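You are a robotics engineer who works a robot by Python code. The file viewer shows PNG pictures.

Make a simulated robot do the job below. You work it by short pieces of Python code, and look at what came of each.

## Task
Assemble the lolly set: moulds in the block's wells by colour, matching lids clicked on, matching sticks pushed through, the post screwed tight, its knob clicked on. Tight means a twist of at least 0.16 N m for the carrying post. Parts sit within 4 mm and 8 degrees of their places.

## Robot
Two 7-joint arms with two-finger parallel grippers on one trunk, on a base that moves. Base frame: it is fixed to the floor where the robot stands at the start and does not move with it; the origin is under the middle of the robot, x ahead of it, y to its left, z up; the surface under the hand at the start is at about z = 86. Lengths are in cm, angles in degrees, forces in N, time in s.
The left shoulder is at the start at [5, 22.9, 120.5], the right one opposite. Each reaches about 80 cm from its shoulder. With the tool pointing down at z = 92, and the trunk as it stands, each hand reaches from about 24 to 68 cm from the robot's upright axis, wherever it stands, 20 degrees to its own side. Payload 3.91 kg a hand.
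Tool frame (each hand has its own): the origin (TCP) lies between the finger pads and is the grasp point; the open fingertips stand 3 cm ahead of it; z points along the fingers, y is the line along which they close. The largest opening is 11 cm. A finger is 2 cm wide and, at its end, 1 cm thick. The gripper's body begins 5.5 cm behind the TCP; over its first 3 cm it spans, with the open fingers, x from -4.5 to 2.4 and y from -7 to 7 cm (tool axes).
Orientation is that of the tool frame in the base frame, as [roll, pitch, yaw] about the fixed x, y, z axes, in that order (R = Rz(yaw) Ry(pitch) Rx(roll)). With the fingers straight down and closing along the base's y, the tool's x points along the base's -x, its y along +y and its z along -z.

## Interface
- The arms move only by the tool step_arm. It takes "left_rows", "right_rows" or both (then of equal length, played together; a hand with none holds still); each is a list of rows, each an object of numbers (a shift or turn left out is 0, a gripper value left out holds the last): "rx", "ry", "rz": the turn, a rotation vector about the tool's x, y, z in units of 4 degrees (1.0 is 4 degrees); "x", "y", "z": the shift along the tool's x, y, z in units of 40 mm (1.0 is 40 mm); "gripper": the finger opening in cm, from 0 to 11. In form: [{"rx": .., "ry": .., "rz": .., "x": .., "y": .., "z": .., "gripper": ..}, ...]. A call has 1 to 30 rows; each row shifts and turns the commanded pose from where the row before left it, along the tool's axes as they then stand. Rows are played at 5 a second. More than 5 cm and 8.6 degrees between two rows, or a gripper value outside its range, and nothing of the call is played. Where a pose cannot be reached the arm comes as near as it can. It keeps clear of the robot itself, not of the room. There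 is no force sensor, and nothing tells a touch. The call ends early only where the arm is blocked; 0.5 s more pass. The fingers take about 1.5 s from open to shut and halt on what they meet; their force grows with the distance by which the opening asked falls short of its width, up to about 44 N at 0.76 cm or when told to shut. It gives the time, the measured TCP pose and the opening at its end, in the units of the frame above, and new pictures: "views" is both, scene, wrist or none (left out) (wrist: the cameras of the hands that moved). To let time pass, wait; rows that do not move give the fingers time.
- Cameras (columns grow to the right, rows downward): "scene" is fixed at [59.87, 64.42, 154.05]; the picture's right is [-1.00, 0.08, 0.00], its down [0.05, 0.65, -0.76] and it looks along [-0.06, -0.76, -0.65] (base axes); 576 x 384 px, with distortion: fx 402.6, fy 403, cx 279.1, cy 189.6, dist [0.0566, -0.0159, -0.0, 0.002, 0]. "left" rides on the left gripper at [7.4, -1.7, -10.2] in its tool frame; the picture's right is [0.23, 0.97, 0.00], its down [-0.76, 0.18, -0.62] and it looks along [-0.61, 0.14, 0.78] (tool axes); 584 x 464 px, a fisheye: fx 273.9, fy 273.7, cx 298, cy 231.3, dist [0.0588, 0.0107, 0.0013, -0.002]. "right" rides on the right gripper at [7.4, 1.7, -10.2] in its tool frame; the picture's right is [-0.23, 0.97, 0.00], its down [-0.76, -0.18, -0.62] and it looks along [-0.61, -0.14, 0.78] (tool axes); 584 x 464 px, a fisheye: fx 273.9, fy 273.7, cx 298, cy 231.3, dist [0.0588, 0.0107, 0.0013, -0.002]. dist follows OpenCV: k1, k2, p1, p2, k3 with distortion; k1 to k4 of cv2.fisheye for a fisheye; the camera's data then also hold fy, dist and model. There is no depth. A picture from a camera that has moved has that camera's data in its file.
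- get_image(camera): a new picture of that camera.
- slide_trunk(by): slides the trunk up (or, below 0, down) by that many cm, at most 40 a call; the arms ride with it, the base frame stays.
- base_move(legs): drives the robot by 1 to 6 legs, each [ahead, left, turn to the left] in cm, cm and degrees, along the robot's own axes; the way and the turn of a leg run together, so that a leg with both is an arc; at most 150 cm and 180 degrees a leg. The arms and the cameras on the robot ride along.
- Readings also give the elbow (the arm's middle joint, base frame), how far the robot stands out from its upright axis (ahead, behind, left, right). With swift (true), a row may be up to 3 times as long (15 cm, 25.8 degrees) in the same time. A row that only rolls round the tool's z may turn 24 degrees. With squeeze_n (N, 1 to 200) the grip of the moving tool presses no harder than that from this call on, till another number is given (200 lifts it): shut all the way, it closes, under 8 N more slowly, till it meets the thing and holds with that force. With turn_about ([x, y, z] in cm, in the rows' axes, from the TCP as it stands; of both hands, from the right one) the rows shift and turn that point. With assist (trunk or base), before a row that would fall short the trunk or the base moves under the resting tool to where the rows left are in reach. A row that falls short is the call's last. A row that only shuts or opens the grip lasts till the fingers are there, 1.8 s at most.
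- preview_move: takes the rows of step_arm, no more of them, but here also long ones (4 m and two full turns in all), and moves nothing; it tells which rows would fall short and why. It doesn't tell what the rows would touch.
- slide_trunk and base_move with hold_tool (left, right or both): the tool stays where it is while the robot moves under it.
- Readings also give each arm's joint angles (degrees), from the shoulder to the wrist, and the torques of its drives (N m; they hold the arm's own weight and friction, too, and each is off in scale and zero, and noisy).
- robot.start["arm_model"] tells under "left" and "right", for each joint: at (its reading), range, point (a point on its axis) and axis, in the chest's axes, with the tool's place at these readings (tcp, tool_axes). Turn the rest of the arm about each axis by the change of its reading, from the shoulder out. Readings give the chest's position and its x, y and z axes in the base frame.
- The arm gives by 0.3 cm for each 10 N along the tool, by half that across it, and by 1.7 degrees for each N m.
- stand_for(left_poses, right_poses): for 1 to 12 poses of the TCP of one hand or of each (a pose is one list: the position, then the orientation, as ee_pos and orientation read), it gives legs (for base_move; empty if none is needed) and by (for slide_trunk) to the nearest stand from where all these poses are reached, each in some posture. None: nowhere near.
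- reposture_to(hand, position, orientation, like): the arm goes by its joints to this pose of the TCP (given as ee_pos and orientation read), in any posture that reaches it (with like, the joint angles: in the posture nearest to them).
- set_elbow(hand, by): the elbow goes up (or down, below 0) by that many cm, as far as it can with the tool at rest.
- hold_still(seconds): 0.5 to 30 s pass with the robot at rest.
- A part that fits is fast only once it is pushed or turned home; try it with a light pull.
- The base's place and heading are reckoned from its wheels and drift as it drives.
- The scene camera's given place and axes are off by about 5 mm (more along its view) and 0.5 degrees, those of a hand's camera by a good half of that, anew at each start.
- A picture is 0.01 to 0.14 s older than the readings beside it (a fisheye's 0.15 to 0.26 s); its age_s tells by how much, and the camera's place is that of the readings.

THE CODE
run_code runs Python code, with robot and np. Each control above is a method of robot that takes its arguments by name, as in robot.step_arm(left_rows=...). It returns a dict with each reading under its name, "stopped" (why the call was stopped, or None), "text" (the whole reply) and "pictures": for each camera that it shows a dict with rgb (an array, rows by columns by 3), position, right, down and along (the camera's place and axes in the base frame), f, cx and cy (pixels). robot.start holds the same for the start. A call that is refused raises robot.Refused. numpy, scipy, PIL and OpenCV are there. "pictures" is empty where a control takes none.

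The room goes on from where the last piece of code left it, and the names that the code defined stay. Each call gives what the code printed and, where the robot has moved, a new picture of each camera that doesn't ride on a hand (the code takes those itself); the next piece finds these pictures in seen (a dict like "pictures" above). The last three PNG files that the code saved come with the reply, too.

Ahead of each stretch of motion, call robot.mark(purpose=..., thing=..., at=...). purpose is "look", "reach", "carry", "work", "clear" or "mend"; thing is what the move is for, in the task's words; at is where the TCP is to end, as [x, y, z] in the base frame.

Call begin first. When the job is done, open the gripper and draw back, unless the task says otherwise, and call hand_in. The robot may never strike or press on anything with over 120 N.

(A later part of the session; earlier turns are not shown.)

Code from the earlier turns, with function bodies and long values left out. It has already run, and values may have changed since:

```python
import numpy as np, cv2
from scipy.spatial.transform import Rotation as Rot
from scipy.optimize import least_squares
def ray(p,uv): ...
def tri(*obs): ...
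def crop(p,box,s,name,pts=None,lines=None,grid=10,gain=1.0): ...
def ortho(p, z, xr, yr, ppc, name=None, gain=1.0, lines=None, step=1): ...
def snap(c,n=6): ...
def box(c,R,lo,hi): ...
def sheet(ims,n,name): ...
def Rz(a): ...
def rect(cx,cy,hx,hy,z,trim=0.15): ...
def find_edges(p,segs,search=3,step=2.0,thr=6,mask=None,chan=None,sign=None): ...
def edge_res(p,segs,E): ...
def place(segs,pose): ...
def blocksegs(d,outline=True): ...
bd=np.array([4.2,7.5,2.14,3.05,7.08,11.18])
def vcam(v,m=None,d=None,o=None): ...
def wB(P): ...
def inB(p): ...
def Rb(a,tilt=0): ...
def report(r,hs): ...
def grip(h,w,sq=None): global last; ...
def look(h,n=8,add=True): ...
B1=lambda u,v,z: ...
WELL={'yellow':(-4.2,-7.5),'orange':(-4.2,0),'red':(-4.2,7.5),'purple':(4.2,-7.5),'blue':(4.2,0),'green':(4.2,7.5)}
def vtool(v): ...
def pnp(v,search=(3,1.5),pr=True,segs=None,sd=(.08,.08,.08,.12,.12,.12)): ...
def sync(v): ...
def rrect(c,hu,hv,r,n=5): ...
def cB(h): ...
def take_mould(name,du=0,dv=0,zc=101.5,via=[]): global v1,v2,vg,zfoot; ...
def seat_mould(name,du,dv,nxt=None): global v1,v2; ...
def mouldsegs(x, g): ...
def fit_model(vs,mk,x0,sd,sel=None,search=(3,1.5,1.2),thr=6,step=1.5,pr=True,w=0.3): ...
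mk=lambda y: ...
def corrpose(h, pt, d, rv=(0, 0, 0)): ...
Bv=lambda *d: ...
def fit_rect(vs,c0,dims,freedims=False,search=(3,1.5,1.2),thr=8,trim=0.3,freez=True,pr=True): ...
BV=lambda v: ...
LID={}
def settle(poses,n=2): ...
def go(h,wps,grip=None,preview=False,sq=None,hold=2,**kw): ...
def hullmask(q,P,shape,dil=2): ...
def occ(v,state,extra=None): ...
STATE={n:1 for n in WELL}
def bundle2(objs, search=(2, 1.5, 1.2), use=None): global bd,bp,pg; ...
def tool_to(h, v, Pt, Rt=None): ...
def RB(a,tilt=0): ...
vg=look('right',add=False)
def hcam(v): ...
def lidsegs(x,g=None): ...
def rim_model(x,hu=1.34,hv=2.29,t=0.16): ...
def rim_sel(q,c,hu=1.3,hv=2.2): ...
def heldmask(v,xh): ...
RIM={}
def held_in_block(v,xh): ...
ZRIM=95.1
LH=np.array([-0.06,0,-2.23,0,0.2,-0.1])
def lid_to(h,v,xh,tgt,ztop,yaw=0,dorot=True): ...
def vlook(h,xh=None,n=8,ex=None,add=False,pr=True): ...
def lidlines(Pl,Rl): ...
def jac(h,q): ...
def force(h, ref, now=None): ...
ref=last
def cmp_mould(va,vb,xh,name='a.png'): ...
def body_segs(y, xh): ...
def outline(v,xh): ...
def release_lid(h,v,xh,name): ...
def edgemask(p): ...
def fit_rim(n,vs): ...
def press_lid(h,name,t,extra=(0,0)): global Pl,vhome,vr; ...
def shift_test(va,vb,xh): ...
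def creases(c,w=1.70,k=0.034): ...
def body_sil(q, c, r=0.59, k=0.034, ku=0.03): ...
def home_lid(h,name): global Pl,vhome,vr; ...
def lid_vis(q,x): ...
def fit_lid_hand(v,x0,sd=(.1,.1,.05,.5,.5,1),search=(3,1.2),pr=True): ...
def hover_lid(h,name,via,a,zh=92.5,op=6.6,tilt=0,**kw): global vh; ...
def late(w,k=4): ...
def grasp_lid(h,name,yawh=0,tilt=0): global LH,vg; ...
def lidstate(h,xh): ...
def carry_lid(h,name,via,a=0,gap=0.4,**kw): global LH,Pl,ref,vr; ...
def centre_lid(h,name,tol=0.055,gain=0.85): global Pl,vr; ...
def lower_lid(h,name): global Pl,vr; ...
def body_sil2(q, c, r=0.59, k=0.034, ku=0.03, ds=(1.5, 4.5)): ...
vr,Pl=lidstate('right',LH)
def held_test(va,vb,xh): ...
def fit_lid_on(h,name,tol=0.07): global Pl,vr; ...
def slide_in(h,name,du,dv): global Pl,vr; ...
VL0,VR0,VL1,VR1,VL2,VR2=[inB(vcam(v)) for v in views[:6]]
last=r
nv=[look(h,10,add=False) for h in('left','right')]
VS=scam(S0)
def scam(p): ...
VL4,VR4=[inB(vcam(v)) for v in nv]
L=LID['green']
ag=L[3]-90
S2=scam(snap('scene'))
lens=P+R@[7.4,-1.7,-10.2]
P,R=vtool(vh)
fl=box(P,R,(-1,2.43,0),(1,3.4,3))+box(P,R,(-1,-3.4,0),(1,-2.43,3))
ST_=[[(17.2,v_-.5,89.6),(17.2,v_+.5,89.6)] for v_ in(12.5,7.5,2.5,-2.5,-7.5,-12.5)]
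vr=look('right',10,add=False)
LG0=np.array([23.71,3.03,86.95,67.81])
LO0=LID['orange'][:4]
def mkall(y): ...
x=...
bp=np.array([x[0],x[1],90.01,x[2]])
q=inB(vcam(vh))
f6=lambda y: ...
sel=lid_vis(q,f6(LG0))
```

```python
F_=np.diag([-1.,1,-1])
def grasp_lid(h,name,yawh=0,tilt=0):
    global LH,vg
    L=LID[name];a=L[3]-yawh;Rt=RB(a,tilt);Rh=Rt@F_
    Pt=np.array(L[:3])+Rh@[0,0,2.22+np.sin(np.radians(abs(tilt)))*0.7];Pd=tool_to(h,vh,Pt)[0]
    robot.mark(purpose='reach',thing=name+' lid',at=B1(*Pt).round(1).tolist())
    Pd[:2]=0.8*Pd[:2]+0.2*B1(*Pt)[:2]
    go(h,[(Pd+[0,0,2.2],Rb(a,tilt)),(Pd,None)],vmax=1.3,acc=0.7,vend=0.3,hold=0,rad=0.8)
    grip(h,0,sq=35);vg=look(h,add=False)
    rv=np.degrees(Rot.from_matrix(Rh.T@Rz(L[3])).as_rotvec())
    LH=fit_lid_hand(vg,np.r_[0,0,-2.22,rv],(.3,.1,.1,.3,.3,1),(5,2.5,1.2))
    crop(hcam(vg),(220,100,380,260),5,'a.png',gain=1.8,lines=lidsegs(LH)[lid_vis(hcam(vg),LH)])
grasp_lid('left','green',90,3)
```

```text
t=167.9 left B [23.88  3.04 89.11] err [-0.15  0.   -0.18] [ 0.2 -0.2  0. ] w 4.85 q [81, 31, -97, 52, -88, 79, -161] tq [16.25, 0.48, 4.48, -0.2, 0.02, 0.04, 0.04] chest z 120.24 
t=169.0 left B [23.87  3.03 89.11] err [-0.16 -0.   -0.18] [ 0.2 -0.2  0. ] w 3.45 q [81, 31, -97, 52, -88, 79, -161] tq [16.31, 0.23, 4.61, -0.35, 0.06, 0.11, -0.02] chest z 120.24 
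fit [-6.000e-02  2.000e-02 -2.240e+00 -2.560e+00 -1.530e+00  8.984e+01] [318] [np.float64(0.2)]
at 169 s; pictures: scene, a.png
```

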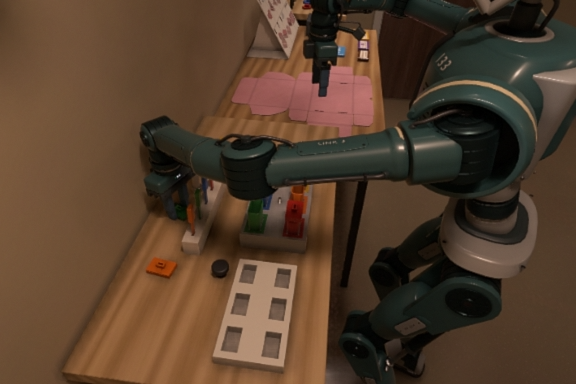

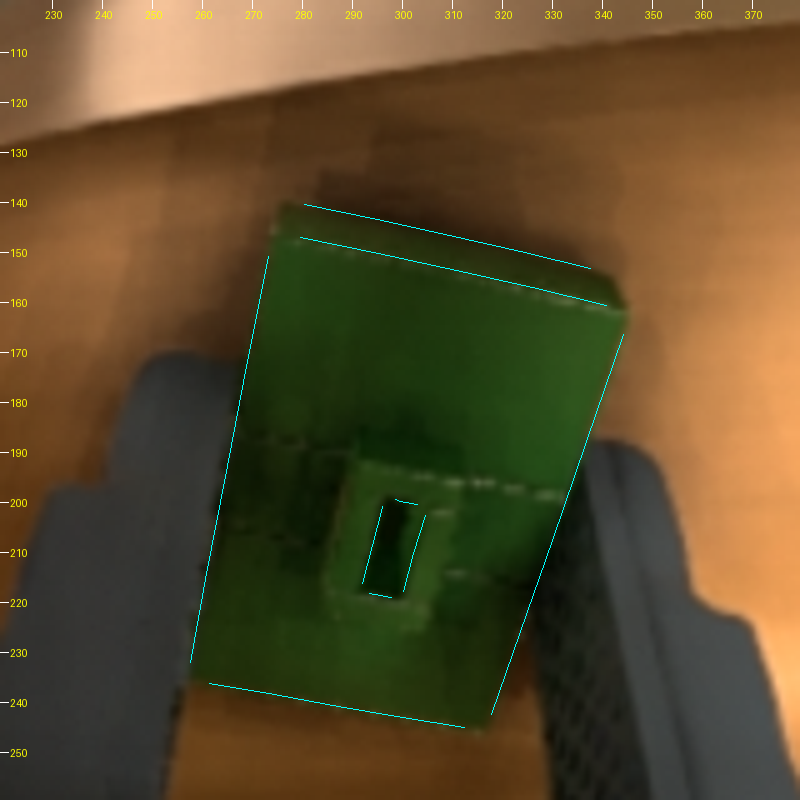

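```python
def carry_lid(h,name,via,a=0,tilt=0,gap=0.35,**kw):
    global vr,LH,ref,Pl
    t=RIM[name];Rw=Rb(a,tilt);Pt=np.array([t[0],t[1],ZRIM+1.04+gap])-RB(a,tilt)@F_@LH[:3]
    robot.mark(purpose='carry',thing=name+' lid',at=B1(Pt[0],Pt[1],97.6).round(1).tolist())
    go(h,via+[(B1(Pt[0],Pt[1],101.5),Rw),(B1(*Pt),None)],vend=0.3,**kw);ref=last
    v=look(h,add=False);LH=fit_lid_hand(v,LH)
    vr,Pl=lidstate(h,LH);q=inB(vcam(vr))
    crop(q,(200,70,400,250),5,'a.png',gain=1.6,lines=[rrect((t[0],t[1],95.1),1.34,2.29,.6)]+list(place(blocksegs(bd,False),(0,0,bp[2],0))))
sheet([ortho(VL4,95.1,(w[0]-1.9,w[0]+1.9),(w[1]-2.9,w[1]+2.9),90,'im',gain=1.5,lines=[rrect((*w,95.1),1.34,2.29,.6)]) for w in(RIM['green'],RIM['orange'])],2,'b.png')
m=cB('left')
carry_lid('left','green',[(B1(m[0],m[1],103.2),None),(B1(12,6,103.2),Rb(55,3))],a=90,tilt=3,rad=2.0,vmax=3.0)
```

```text
t=174.1 left B [ 4.24  7.87 98.64] err [ 0.    0.15 -0.08] [ 0.3 -0.2 -0.3] w 3.46 q [93, 66, -98, 120, -91, 82, -16] tq [9.77, 0.02, 5.97, -0.05, 0.08, -0.02, -0.06] chest z 120.2 
fit [-8.000e-02 -1.000e-02 -2.140e+00 -3.490e+00 -2.050e+00  8.936e+01] [331] [np.float64(0.19)]
fit [-9.000e-02 -2.000e-02 -2.110e+00 -3.380e+00 -1.880e+00  8.938e+01] [338] [np.float64(0.21)]
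lid [ 4.27  7.56 96.41] [ -0.83   1.09 179.19] tool-cmd [ 0.01  0.01 -0.19] pnp d [-0.01 -0.18 -0.14 -0.04 -0.04  0.  ] F [0. 0. 0.]
at 174 s; pictures: scene, b.png, a.png
```

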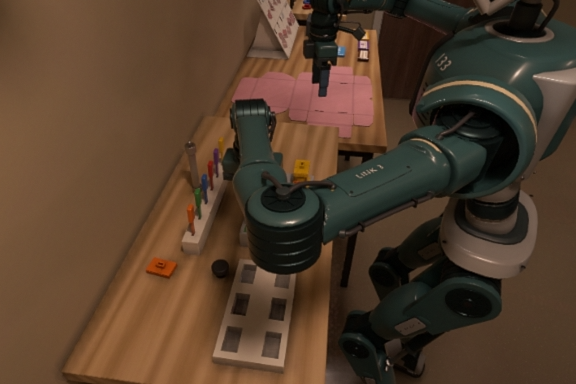

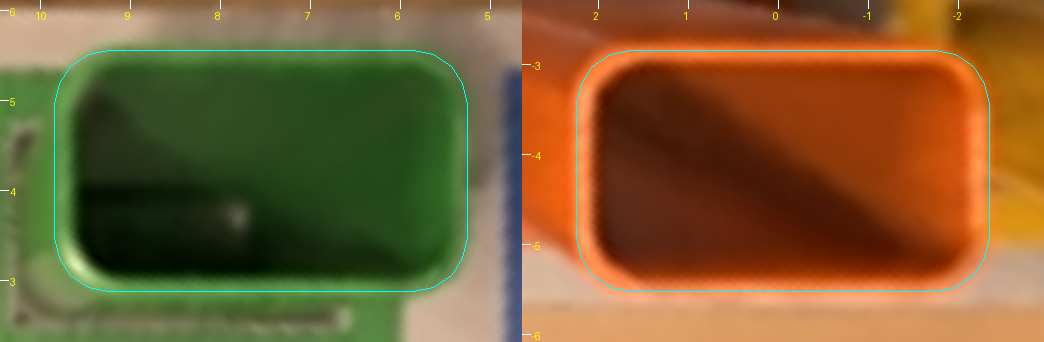

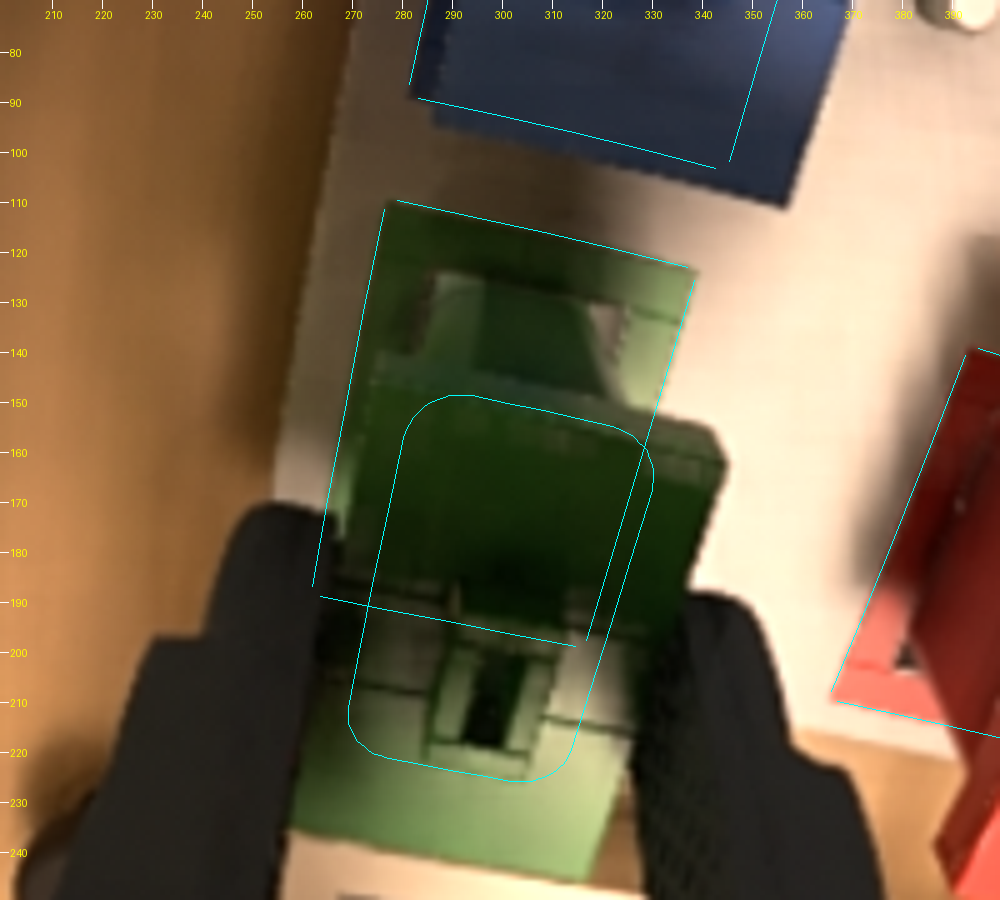

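```python
def gam(v,g=0.55):
    q=dict(hcam(v));q['rgb']=255*(np.array(q['rgb'])/255)**g;return q
rv=np.degrees(Rot.from_matrix((RB(0,3)@F_).T@Rz(90)).as_rotvec());x0=np.r_[-0.07,0,-2.15,rv]
vr=vlook('left',LH,n=20,pr=False)
qa,qb=gam(vg),gam(vr);sel=lid_vis(qa,x0)+[8,9,10,11]
LH=fit_model([(qa,None),(qb,None)],lidsegs,x0,[.1,.02,.03,.1,.1,.15],sel=[sel,sel],thr=3,search=(1.5,1.2),step=1,w=0.5)
Pl,Rl=held_in_block(vr,LH);print(Pl.round(2),Rot.from_matrix(Rl).as_euler('xyz',degrees=True).round(2))
v2=vlook('right')
sheet([crop(qb,(245,130,360,255),6,None,lines=lidsegs(LH)[sel]),crop(inB(vcam(v2)),(520,215,584,285),9,None,gain=2,lines=lidlines(Pl,Rl))],2,'a.png')
```

```text
fit [-3.000e-02  2.000e-02 -2.250e+00 -3.680e+00 -2.330e+00  8.973e+01] [422, 429] [np.float64(0.28), np.float64(0.29)]
[ 4.24  7.6  96.29] [ -1.12   1.03 179.55]
pnp n 97 mad 0.11 d [ 0.02  0.   -0.06  0.03  0.01 -0.09] tool [ -6.08 -28.32 108.12] vs cmd [-0.04 -0.1   0.11] [ 0.22  0.05 -0.02]
at 174 s; pictures: a.png
```

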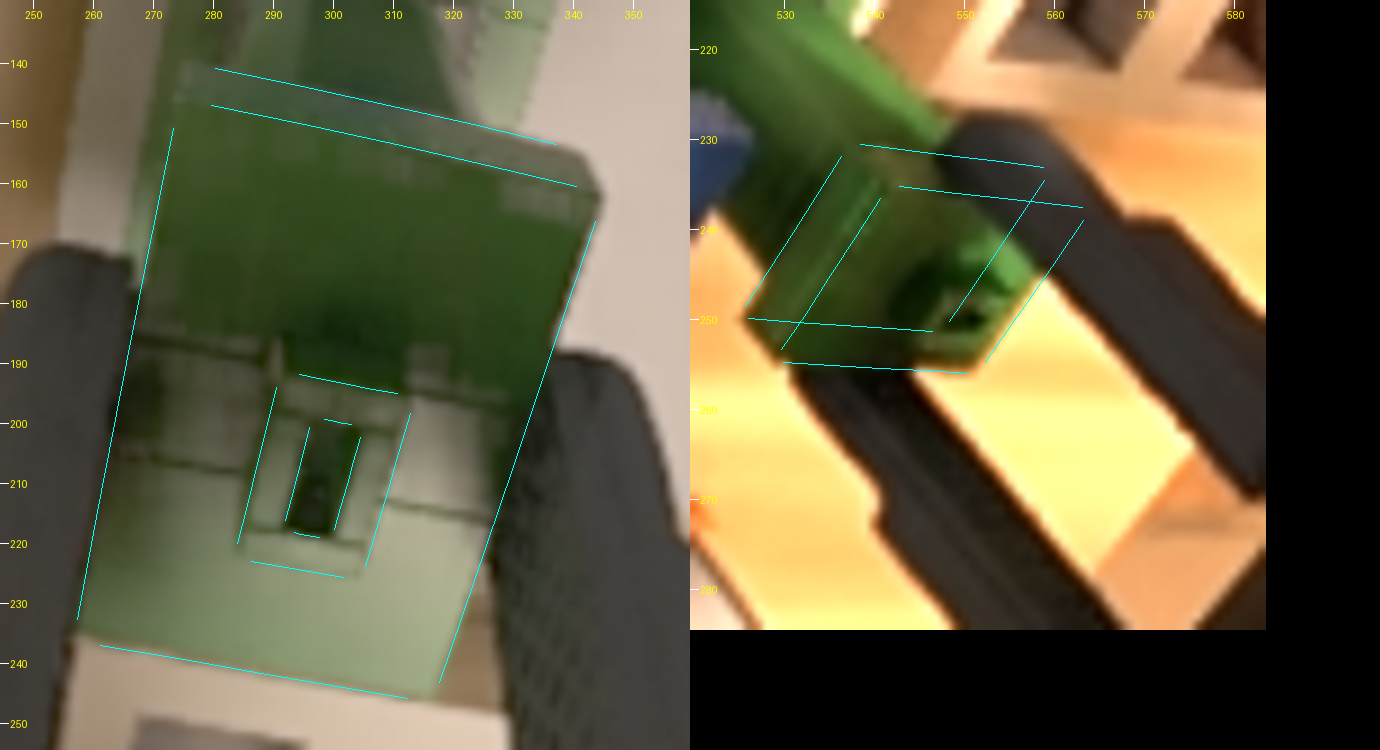

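```python
RIM['green']=(4.22,7.55);RIM['orange']=(-4.18,-0.06)
LH=np.r_[-0.05,0.01,-2.2,-3.2,-2.2,89.7];Pl,Rl=held_in_block(vr,LH);print(Pl)
print(fit_lid_on('left','green'))
```

```text
[ 4.24979859  7.58612396 96.34229321]
t=175.7 left B [ 4.08  7.65 97.71] err [-0.14 -0.05 -0.22] [ 0.2 -0.1 -0.3] w 3.46 q [92, 66, -99, 120, -92, 81, -15] tq [9.11, 0.05, 5.47, 0.38, -0.06, -0.14, 0.02] chest z 120.19 
fit [-3.000e-02  4.000e-02 -2.280e+00 -3.620e+00 -1.630e+00  8.958e+01] [323] [np.float64(0.19)]
lid [ 4.17  7.45 95.54] [ -0.73   0.82 179.45] tool-cmd [-0.04 -0.1  -0.2 ] pnp d [ 0.07 -0.19 -0.12  0.   -0.15 -0.02] F [-0.   0.7  2.1]
t=177.3 left B [ 4.13  7.74 97.57] err [-0.09  0.03  0.94] [-0.  -0.1 -0.3] w 3.46 q [91, 66, -98, 120, -93, 80, -16] tq [2.72, -0.51, 0.08, -0.55, -0.42, -0.36, 0.0] chest z 120.11 
fit [-2.000e-02  4.000e-02 -2.280e+00 -3.590e+00 -1.720e+00  8.959e+01] [312] [np.float64(0.18)]
lid [ 4.18  7.47 95.37] [ -0.43   0.92 179.45] tool-cmd [-0.04 -0.07  0.94] pnp d [ 0.04 -0.16 -0.13 -0.03 -0.15  0.03] F [-2.4  2.4 22.7]
t=179.0 left B [ 4.05  7.78 98.78] err [-0.17  0.08 -0.05] [ 0.4 -0.1 -0.4] w 3.46 q [92, 66, -98, 120, -92, 82, -15] tq [10.07, 0.04, 5.86, -0.02, 0.02, -0.06, -0.04] chest z 120.42 
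fit [-5.000e-02  1.000e-02 -2.220e+00 -2.960e+00 -2.280e+00  8.963e+01] [314] [np.float64(0.15)]
lid [ 4.22  7.51 96.53] [ -0.79   0.84 179.47] tool-cmd [ 0.01 -0.04 -0.1 ] pnp d [ 0.07 -0.24 -0.08 -0.03 -0.09  0.07] F [-0.2  0.1  0.2]
[1.23, 1.12, 0.89, -0.64, -0.98, -1.24, -1.37]
[1.13, 0.88, -0.62, -1.0, -1.11, -1.34]
if left behind, shift [ 0.02  0.05 -1.17] and about 0.05 wider each side
ok
at 179 s; pictures: scene, a.png
```

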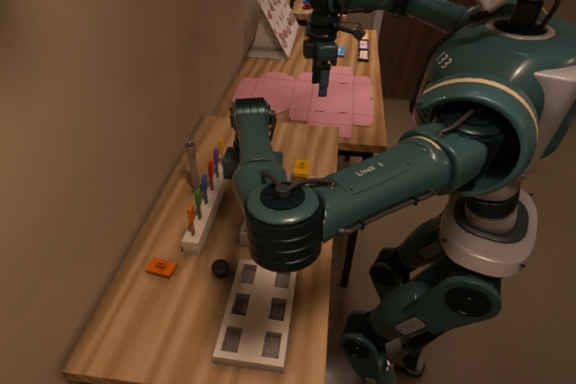

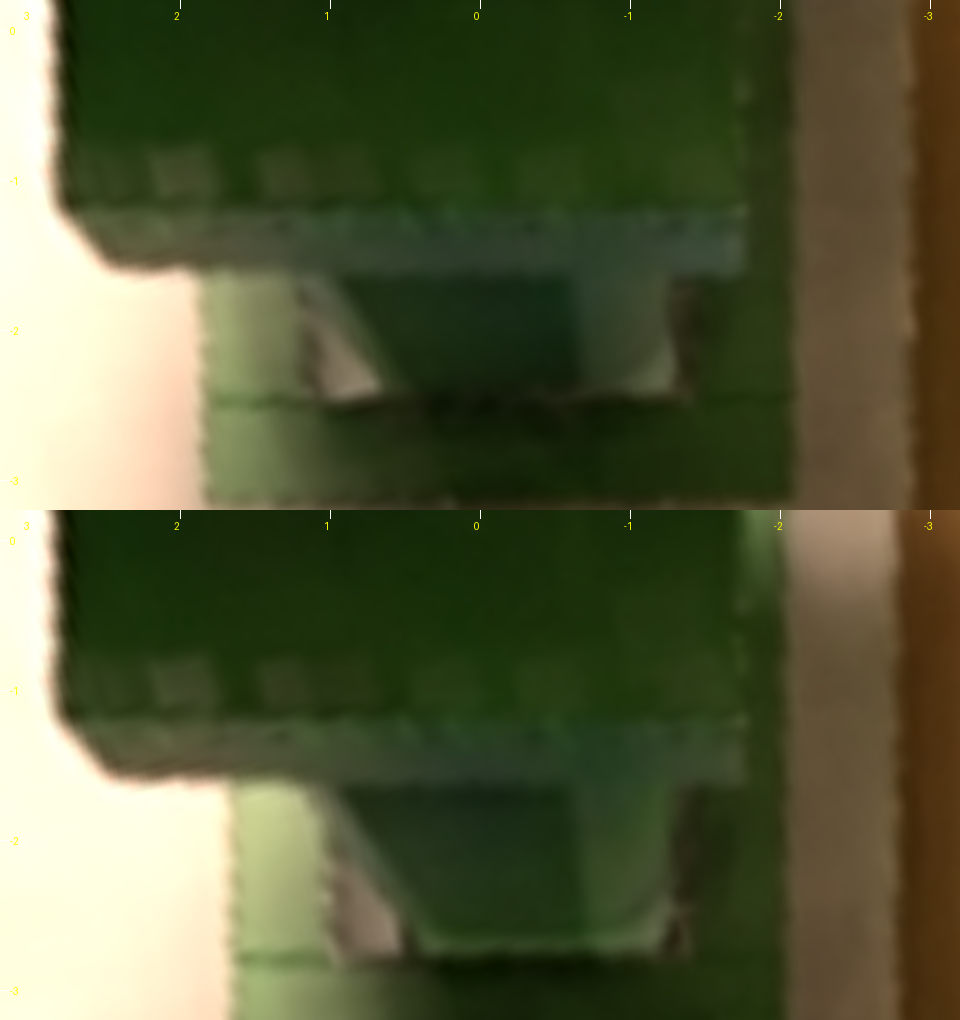

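```python
release_lid('left',vr,LH,'green')
m=cB('left');L=LID['orange']
hover_lid('left','orange',[(B1(m[0],m[1],103),None),(B1(14,17.5,103),Rb(83)),(B1(L[0],L[1],99),Rb(L[3]))],L[3],op=late(6.6),rad=3)
```

```text
t=180.3 left B [ 4.21  7.78 97.63] err [-0.    0.09  0.09] [ 0.3  0.2 -0.2] w 3.46 q [91, 65, -99, 120, -93, 80, -16] tq [8.42, 0.23, 5.31, -0.37, -0.52, -0.39, -0.11] chest z 120.59 
F [-2.7  1.4  4.8]
t=181.0 left B [ 4.12  7.68 97.52] err [-0.1  -0.01 -0.02] [ 0.4 -0.3 -0.2] w 4.74 q [90, 65, -99, 120, -94, 80, -15] tq [9.78, 0.29, 5.82, 0.27, -0.02, -0.07, 0.02] chest z 120.58 
t=184.1 left B [21.86 19.68 92.62] err [ 0.01 -0.08  0.12] [ 0.3 -0.1 -0.1] w 6.63 q [85, 59, -99, 73, -89, 77, -65] tq [13.17, 1.07, 5.7, -0.19, 0.01, 0.0, 0.0] chest z 120.35 
fit [21.85 20.01 86.89 81.4 ] [327] [np.float64(0.16)]
tool [21.85 19.8  92.7 ]
at 184 s; pictures: scene, a.png
```

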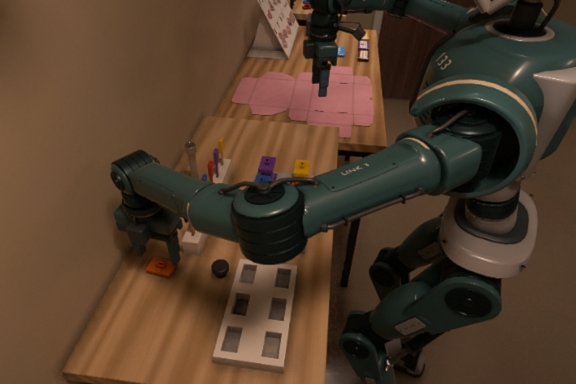

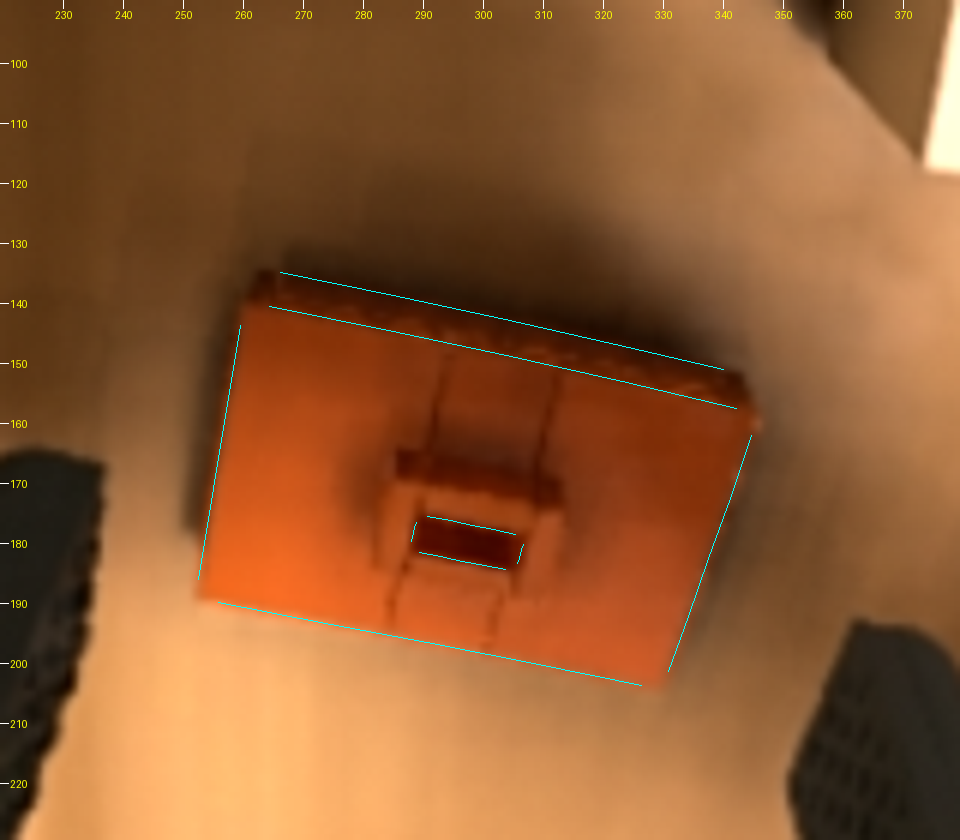

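```python
grasp_lid('left','orange',0,0)
m=cB('left')
carry_lid('left','orange',[(B1(m[0],m[1],102.5),None),(B1(10,15,102.5),Rb(45))],a=0,rad=3.0,vmax=3.2)
```

```text
t=185.5 left B [21.86 20.16 89.01] err [0.01 0.18 0.1 ] [ 0.3 -0.1 -0.1] w 6.63 q [81, 58, -99, 70, -89, 72, -66] tq [11.03, 0.74, 5.04, -0.65, 0.08, -0.13, -0.07] chest z 120.36 
t=186.5 left B [21.83 20.14 89.  ] err [-0.02  0.16  0.09] [ 0.2 -0.1 -0.1] w 5.22 q [81, 58, -99, 70, -89, 72, -66] tq [11.51, 0.96, 4.78, -0.49, 0.07, 0.01, -0.02] chest z 120.35 
fit [-0.19  0.03 -2.12 -0.02 -0.07  0.03] [389] [np.float64(0.25)]
t=191.0 left B [-4.14 -0.11 98.48] err [-0.14 -0.02 -0.13] [ 0.3 -0.4  0.1] w 5.22 q [92, 49, -99, 130, -94, 84, -79] tq [10.48, -0.61, 5.37, 0.03, 0.07, 0.05, -0.02] chest z 120.38 
fit [-0.2   0.04 -2.08 -1.5   0.47 -0.68] [423] [np.float64(0.13)]
fit [-0.2   0.04 -2.08 -1.51  0.48 -0.68] [424] [np.float64(0.13)]
lid [-4.43 -0.1  96.33] [-1.28  0.06 -0.68] tool-cmd [-0.25 -0.06 -0.2 ] pnp d [-0.07 -0.05 -0.15 -0.07  0.   -0.07] F [0. 0. 0.]
at 191 s; pictures: scene, a.png
```

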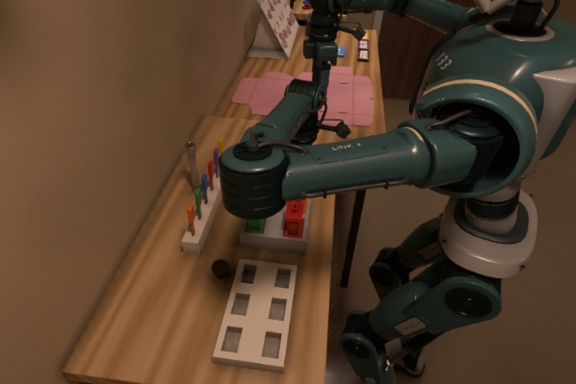

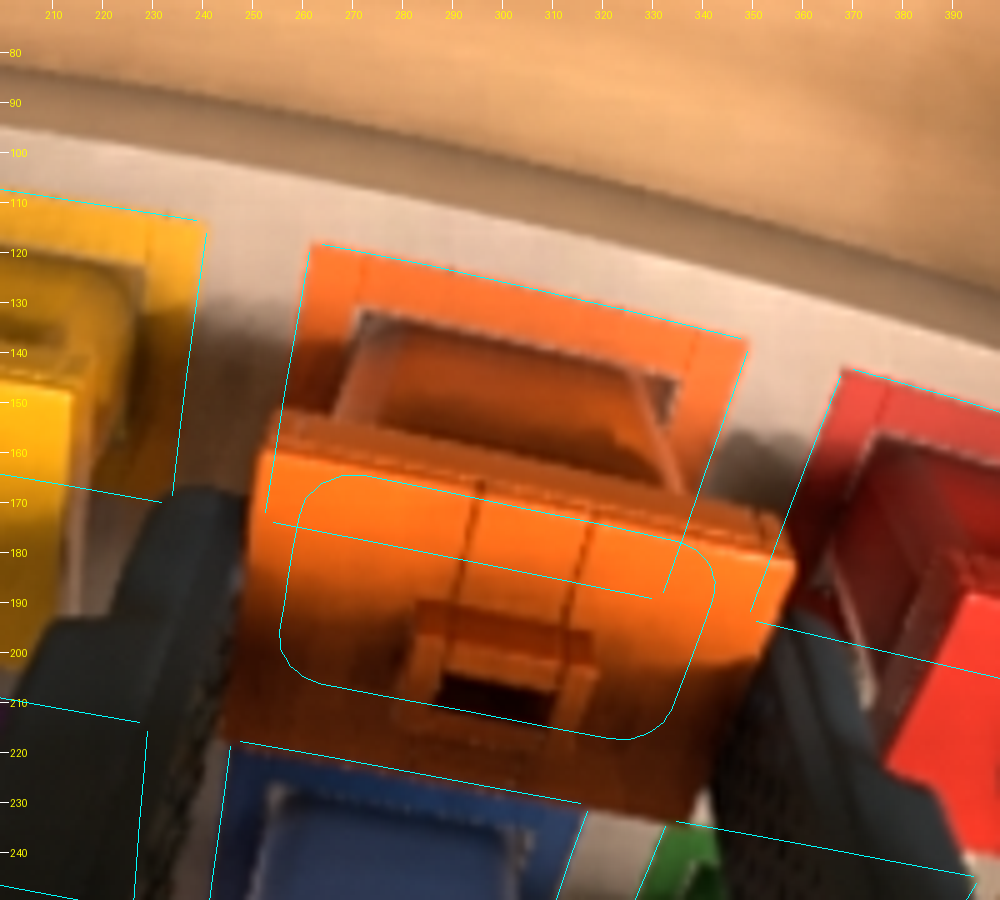

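```python
LH=np.r_[-0.19,0.03,-2.10,-0.4,0.2,-0.2];Pl,Rl=held_in_block(vr,LH)
print(fit_lid_on('left','orange'))
```

```text
t=191.9 left B [-4.01e+00  1.00e-02  9.83e+01] err [-0.2   0.06 -0.25] [ 0.3 -0.4  0.1] w 5.22 q [92, 49, -99, 129, -94, 84, -79] tq [10.27, 0.14, 5.33, 0.01, 0.05, 0.03, -0.01] chest z 120.38 
fit [-0.2   0.04 -2.07 -1.91  0.39 -0.84] [420] [np.float64(0.13)]
lid [-4.220e+00 -8.000e-02  9.621e+01] [-0.22 -0.17 -0.22] tool-cmd [-0.23 -0.06 -0.23] pnp d [-0.07 -0.11 -0.06 -0.04  0.03 -0.13] F [-0.2 -0.1  0.3]
t=193.4 left B [-3.970e+00 -8.000e-02  9.769e+01] err [-0.19 -0.04 -0.19] [ 0.3 -0.4  0.1] w 5.22 q [91, 49, -99, 129, -95, 83, -79] tq [10.38, -0.14, 5.18, 0.23, 0.03, 0.04, 0.0] chest z 120.38 
fit [-0.19  0.03 -2.11 -0.37  0.61 -0.26] [422] [np.float64(0.12)]
lid [-4.130e+00 -5.000e-02  9.551e+01] [-0.2  -0.17 -0.2 ] tool-cmd [-0.17 -0.05 -0.27] pnp d [-0.01 -0.04 -0.13 -0.1  -0.01 -0.08] F [ 0.1 -0.2  0.4]
t=195.1 left B [-3.960e+00  5.000e-02  9.759e+01] err [-0.18  0.09  1.06] [-0.1 -0.4 -0. ] w 5.22 q [91, 49, -99, 129, -96, 83, -80] tq [3.4, -0.45, -0.64, -1.15, -0.64, -0.38, -0.02] chest z 120.42 
fit [-0.19  0.03 -2.09 -0.61  0.96 -0.34] [424] [np.float64(0.12)]
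lid [-4.120e+00 -4.000e-02  9.534e+01] [-0.42 -0.27 -0.29] tool-cmd [-0.17 -0.03  0.91] pnp d [-0.07 -0.08 -0.14 -0.   -0.02 -0.11] F [-2.7  2.7 26.2]
t=196.8 left B [-4.130e+00  8.000e-02  9.864e+01] err [-0.35  0.12 -0.09] [ 0.4 -0.2  0.2] w 5.22 q [92, 49, -98, 129, -94, 84, -80] tq [9.99, -0.58, 5.46, 0.07, 0.01, -0.03, -0.03] chest z 120.38 
fit [-0.2   0.04 -2.08 -1.4   0.92 -0.64] [423] [np.float64(0.14)]
lid [-4.100e+00 -8.000e-02  9.648e+01] [-0.19 -0.11 -0.21] tool-cmd [-0.14 -0.07 -0.15] pnp d [ 0.06 -0.19 -0.17 -0.05 -0.01 -0.11] F [-0.   0.5  0.4]
[2.37, 2.15, 1.83, -1.63, -1.9, -2.05, -2.19, -2.39]
[2.37, 2.15, -1.63, -2.05, -2.19, -2.39]
if left behind, shift [-0.03  0.04 -1.14] and about 0.05 wider each side
ok
at 197 s; pictures: scene, a.png
```

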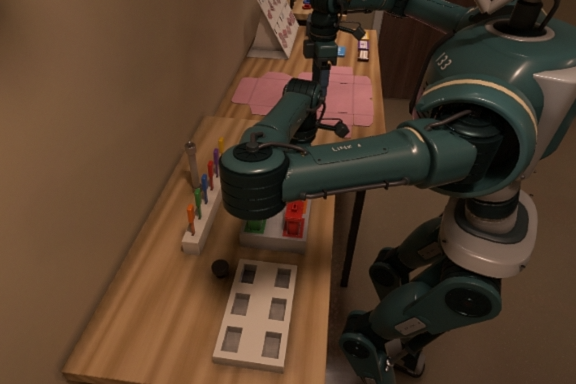

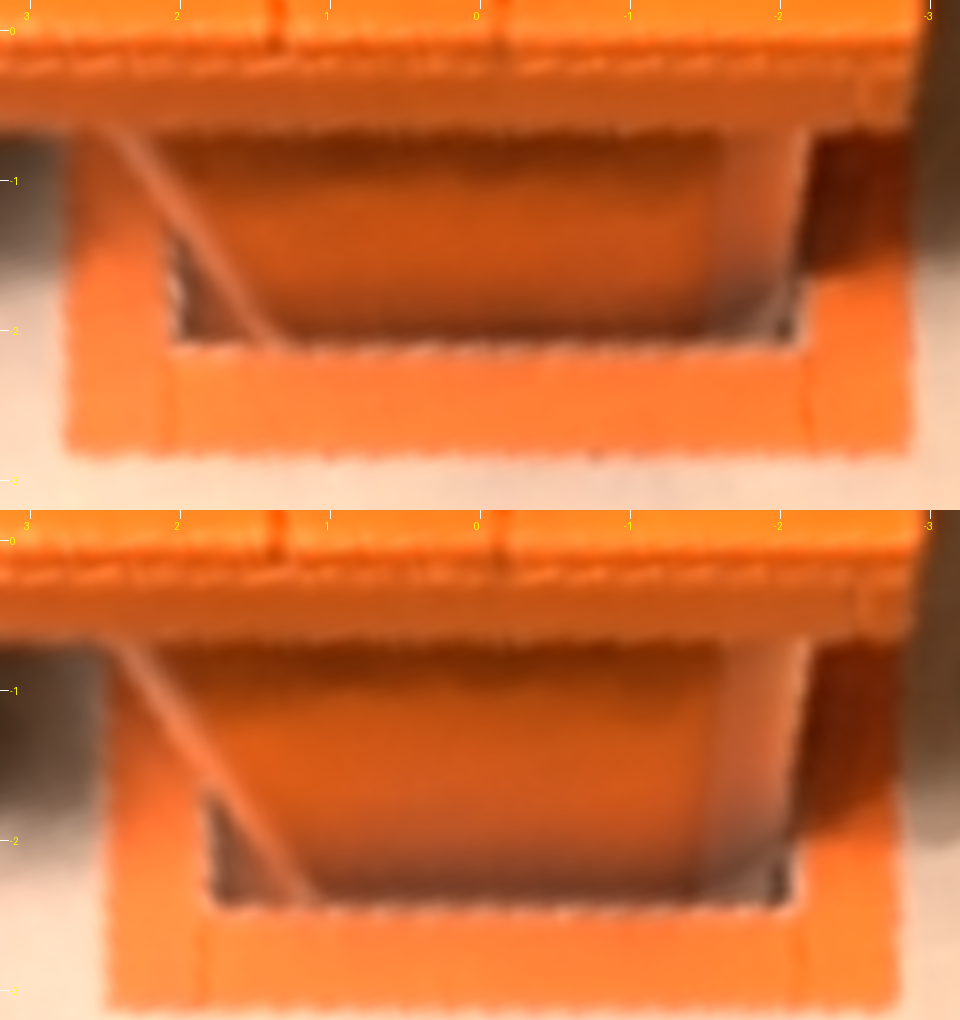

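```python
release_lid('left',vr,LH,'orange')
STK={'orange':12.5,'green':7.5,'blue':2.5,'red':-2.5,'purple':-7.5,'yellow':-12.5}
def hover_stick(name,zc=104.5,**kw):
    global vh
    m=cB('left');s_=STK[name]+0.1
    robot.mark(purpose='reach',thing=name+' stick',at=B1(17.15,s_,98.1).round(1).tolist())
    go('left',[(B1(m[0],m[1],zc),None),(B1(17.15,s_,zc),Rb(90)),(B1(17.15,s_,101.8),None)],grip=late(3.2),rad=2.0,**kw)
    vh=look('left',add=False);P,R=vtool(vh);print('tool',P.round(2))
    crop(inB(vcam(vh)),(220,100,380,270),6,'a.png',gain=1.6,lines=[rrect((16.7,STK[name],97.7),.5,1,.3),rrect((17.2,STK[name],89.55),.25,.55,.01)])
hover_stick('yellow')
```

```text
t=197.9 left B [-3.860e+00  6.000e-02  9.756e+01] err [0.   0.03 0.06] [ 0.4 -0.2  0.2] w 5.22 q [91, 49, -99, 129, -95, 83, -80] tq [9.76, -0.18, 4.78, 0.24, 0.0, -0.05, -0.01] chest z 120.38 
F [0.1 0.3 2.4]
t=198.5 left B [-3.940e+00  7.000e-02  9.741e+01] err [-0.08  0.03 -0.09] [ 0.4 -0.2  0.2] w 6.53 q [90, 49, -99, 129, -96, 83, -80] tq [9.95, -0.5, 5.36, 0.11, 0.04, -0.01, -0.02] chest z 120.38 
t=202.6 left B [ 17.08 -12.4  101.58] err [-0.07  0.   -0.22] [-0.1  0.  -0.2] w 3.23 q [94, 19, -97, 64, -84, 87, -26] tq [16.58, 0.32, 5.64, -0.63, 0.04, 0.01, -0.04] chest z 120.03 
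tool [ 17.06 -12.36 101.59]
at 203 s; pictures: scene, a.png
```

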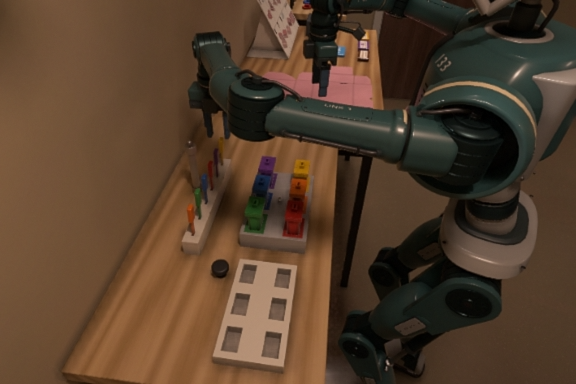

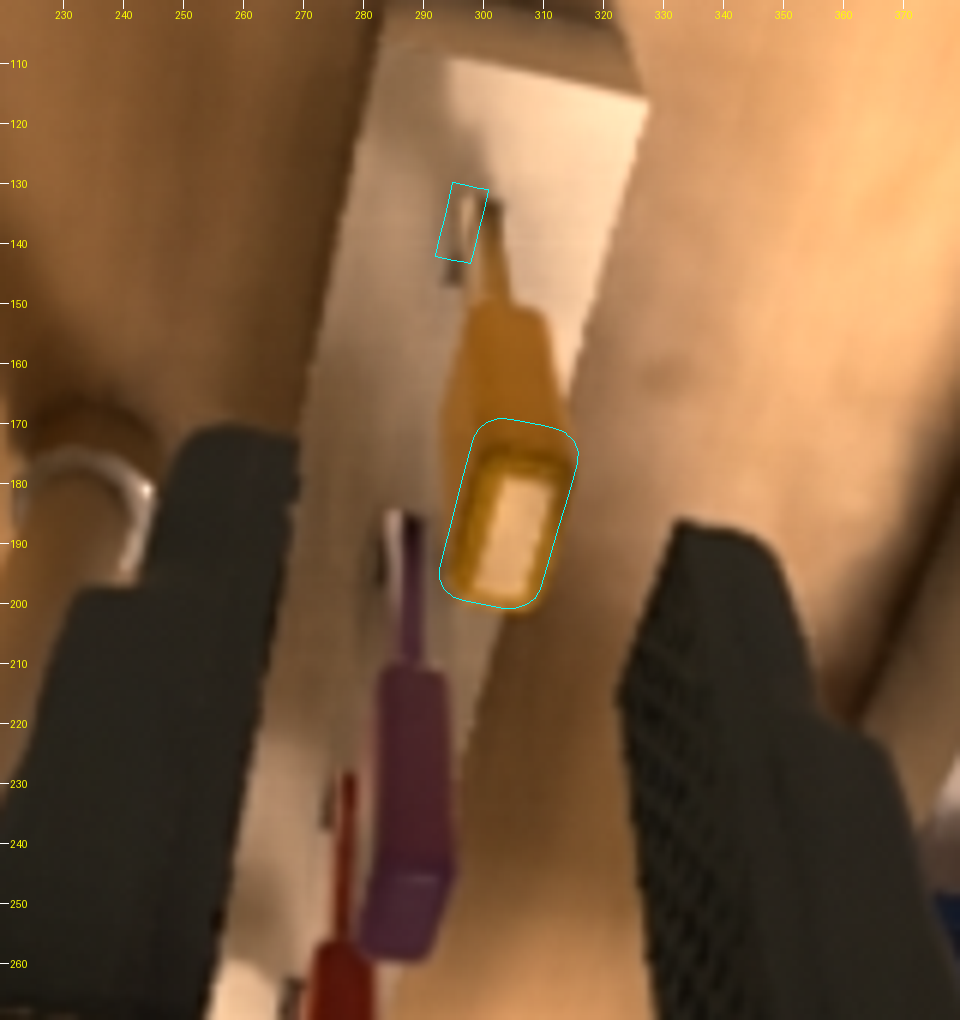

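```python
def take_stick(name,du=0,dv=0):
    global vg
    m=cB('left')+[du,dv,0]
    go('left',[(B1(m[0],m[1],98.25),None)],vmax=1.5,acc=0.7,vend=0.3,hold=0)
    grip('left',0,sq=25);vg=look('left',add=False);assert 0.6<last['left_width']<1.3
take_stick('yellow',0.02,0.04)
m=cB('left');w=WELL['yellow']
robot.mark(purpose='carry',thing='yellow stick',at=B1(w[0],w[1],100.6).round(1).tolist())
go('left',[(B1(m[0],m[1],106.8),None),(B1(w[0]+.12,w[1]+.1,106.8),None),(B1(w[0]+.12,w[1]+.1,105.8),None)],rad=2.5,vmax=3.0,vend=0.3);ref=last
STATE['yellow']=2
vr=vlook('left',n=12);v2=vlook('right',n=12)
crop(inB(vcam(vr)),(245,90,355,250),7,'a.png',gain=1.5);crop(inB(vcam(v2)),(450,140,584,250),8,'b.png',gain=1.6);crop(inB(vcam(vg)),(245,120,355,260),6,'c.png',gain=1.5)
```

```text
t=203.9 left B [ 17.22 -12.23  98.11] err [ 0.05  0.13 -0.14] [-0.  -0.  -0.2] w 3.23 q [91, 19, -98, 63, -86, 84, -26] tq [16.47, -0.5, 5.45, -0.93, -0.03, -0.03, 0.01] chest z 120.03 
t=205.3 left B [ 17.21 -12.24  98.1 ] err [ 0.04  0.12 -0.15] [-0.  -0.  -0.2] w 0.91 q [91, 19, -98, 63, -86, 84, -26] tq [16.63, -0.01, 5.52, -0.66, 0.05, 0.03, -0.01] chest z 120.03 
t=208.6 left B [ -4.15  -7.44 105.54] err [-0.07 -0.04 -0.26] [ 0.4 -0.  -0.1] w 0.01 q [102, 34, -95, 119, -80, 87, 14] tq [11.88, 0.16, 5.78, -1.37, 0.07, -0.03, -0.06] chest z 120.51 
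pnp n 64 mad 0.17 d [ 0.   -0.16 -0.1  -0.03  0.03 -0.02] tool [ -4.12  -7.58 105.5 ] vs cmd [-0.04 -0.18 -0.3 ] [ 0.35 -0.   -0.12]
pnp n 88 mad 0.11 d [ 0.07 -0.01 -0.08  0.    0.02 -0.05] tool [ -6.06 -28.34 108.14] vs cmd [-0.02 -0.11  0.13] [0.19 0.06 0.02]
at 209 s; pictures: scene, a.png, b.png, c.png
```

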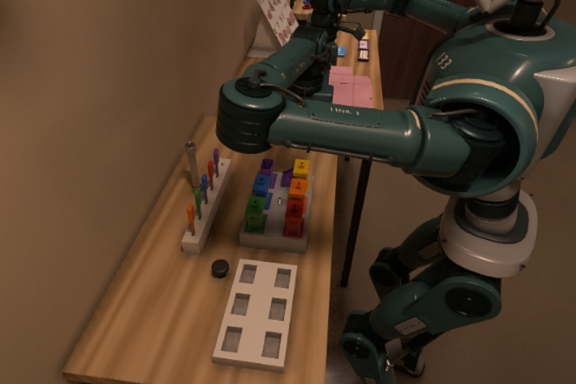

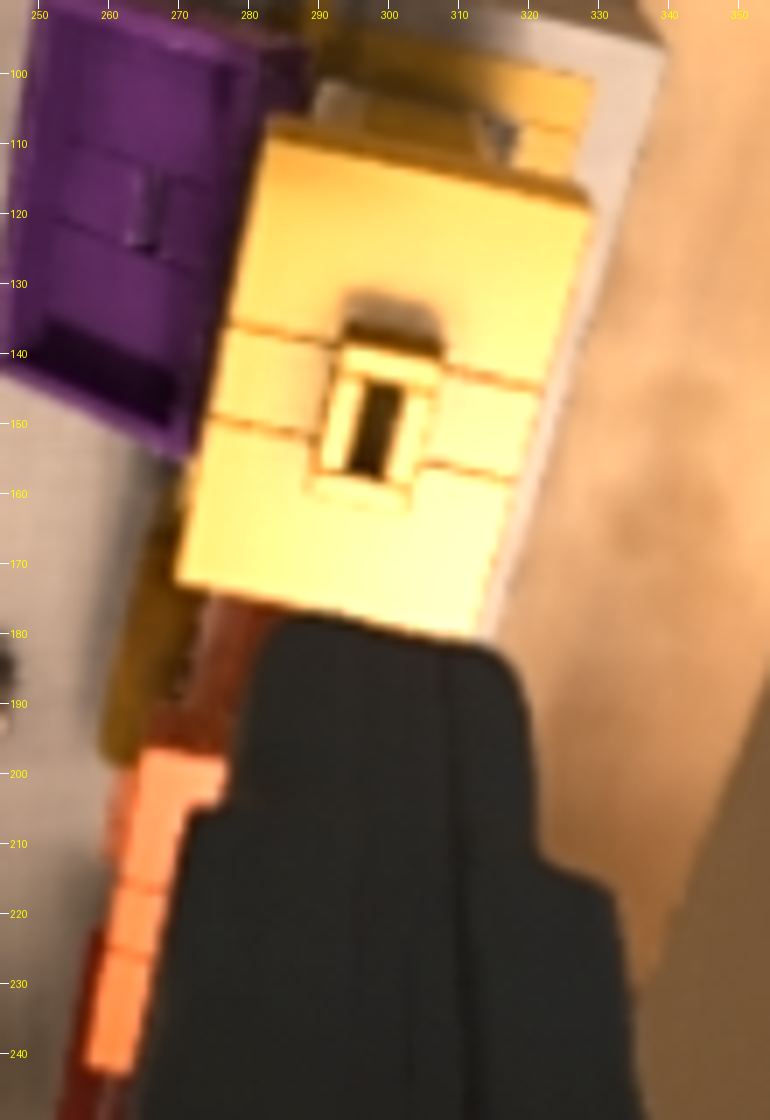

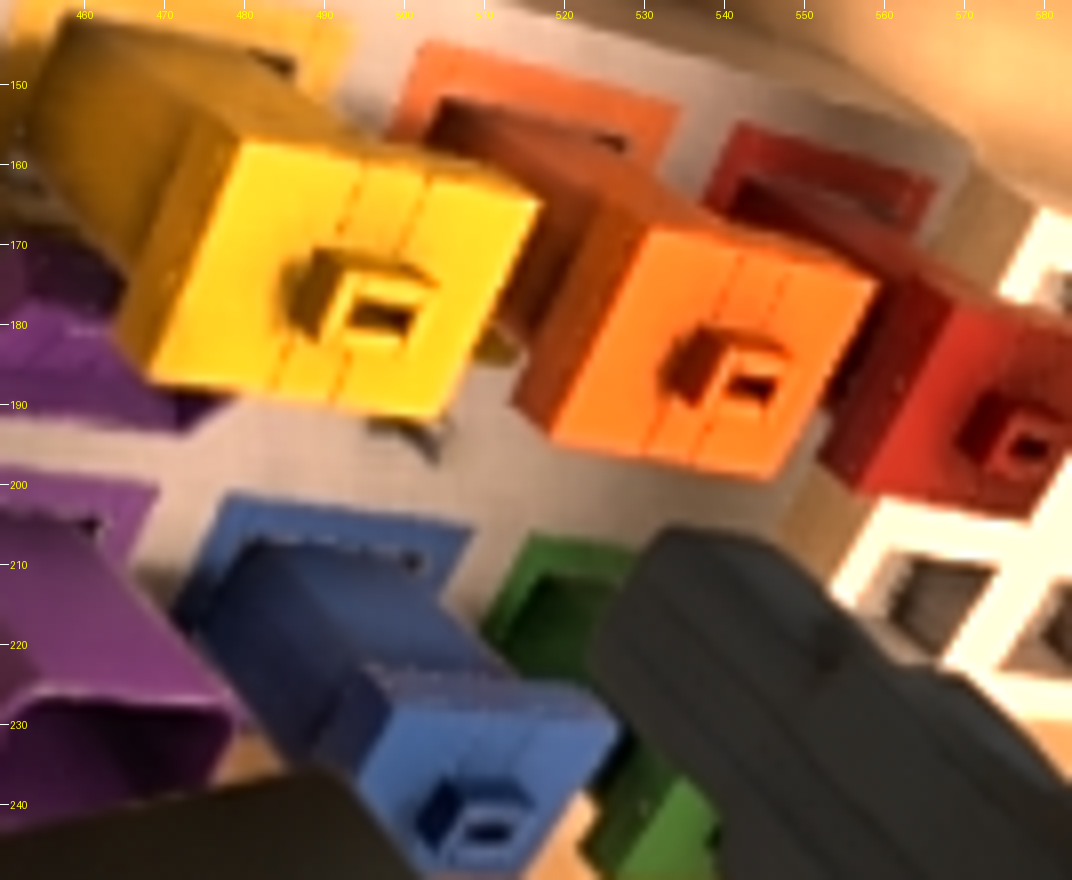

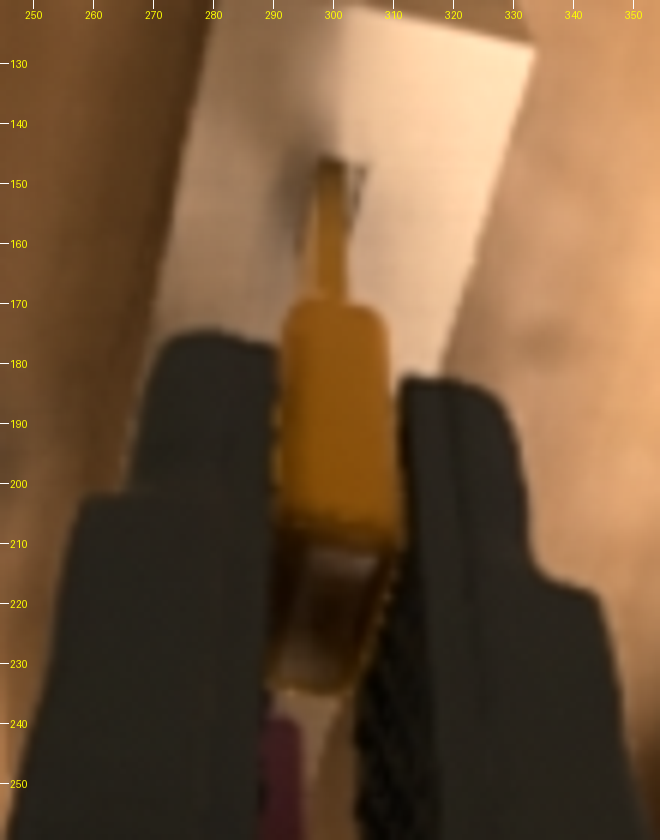

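```python
S3=scam(snap('scene'))
crop(S3,(235,145,325,250),10,'a.png',gain=1.7);crop(inB(vcam(vr)),(140,20,380,280),4,'b.png',gain=1.5);crop(inB(vcam(v2)),(400,110,540,250),7,'c.png',gain=1.7)
```

```text
at 209 s; pictures: a.png, b.png, c.png
```

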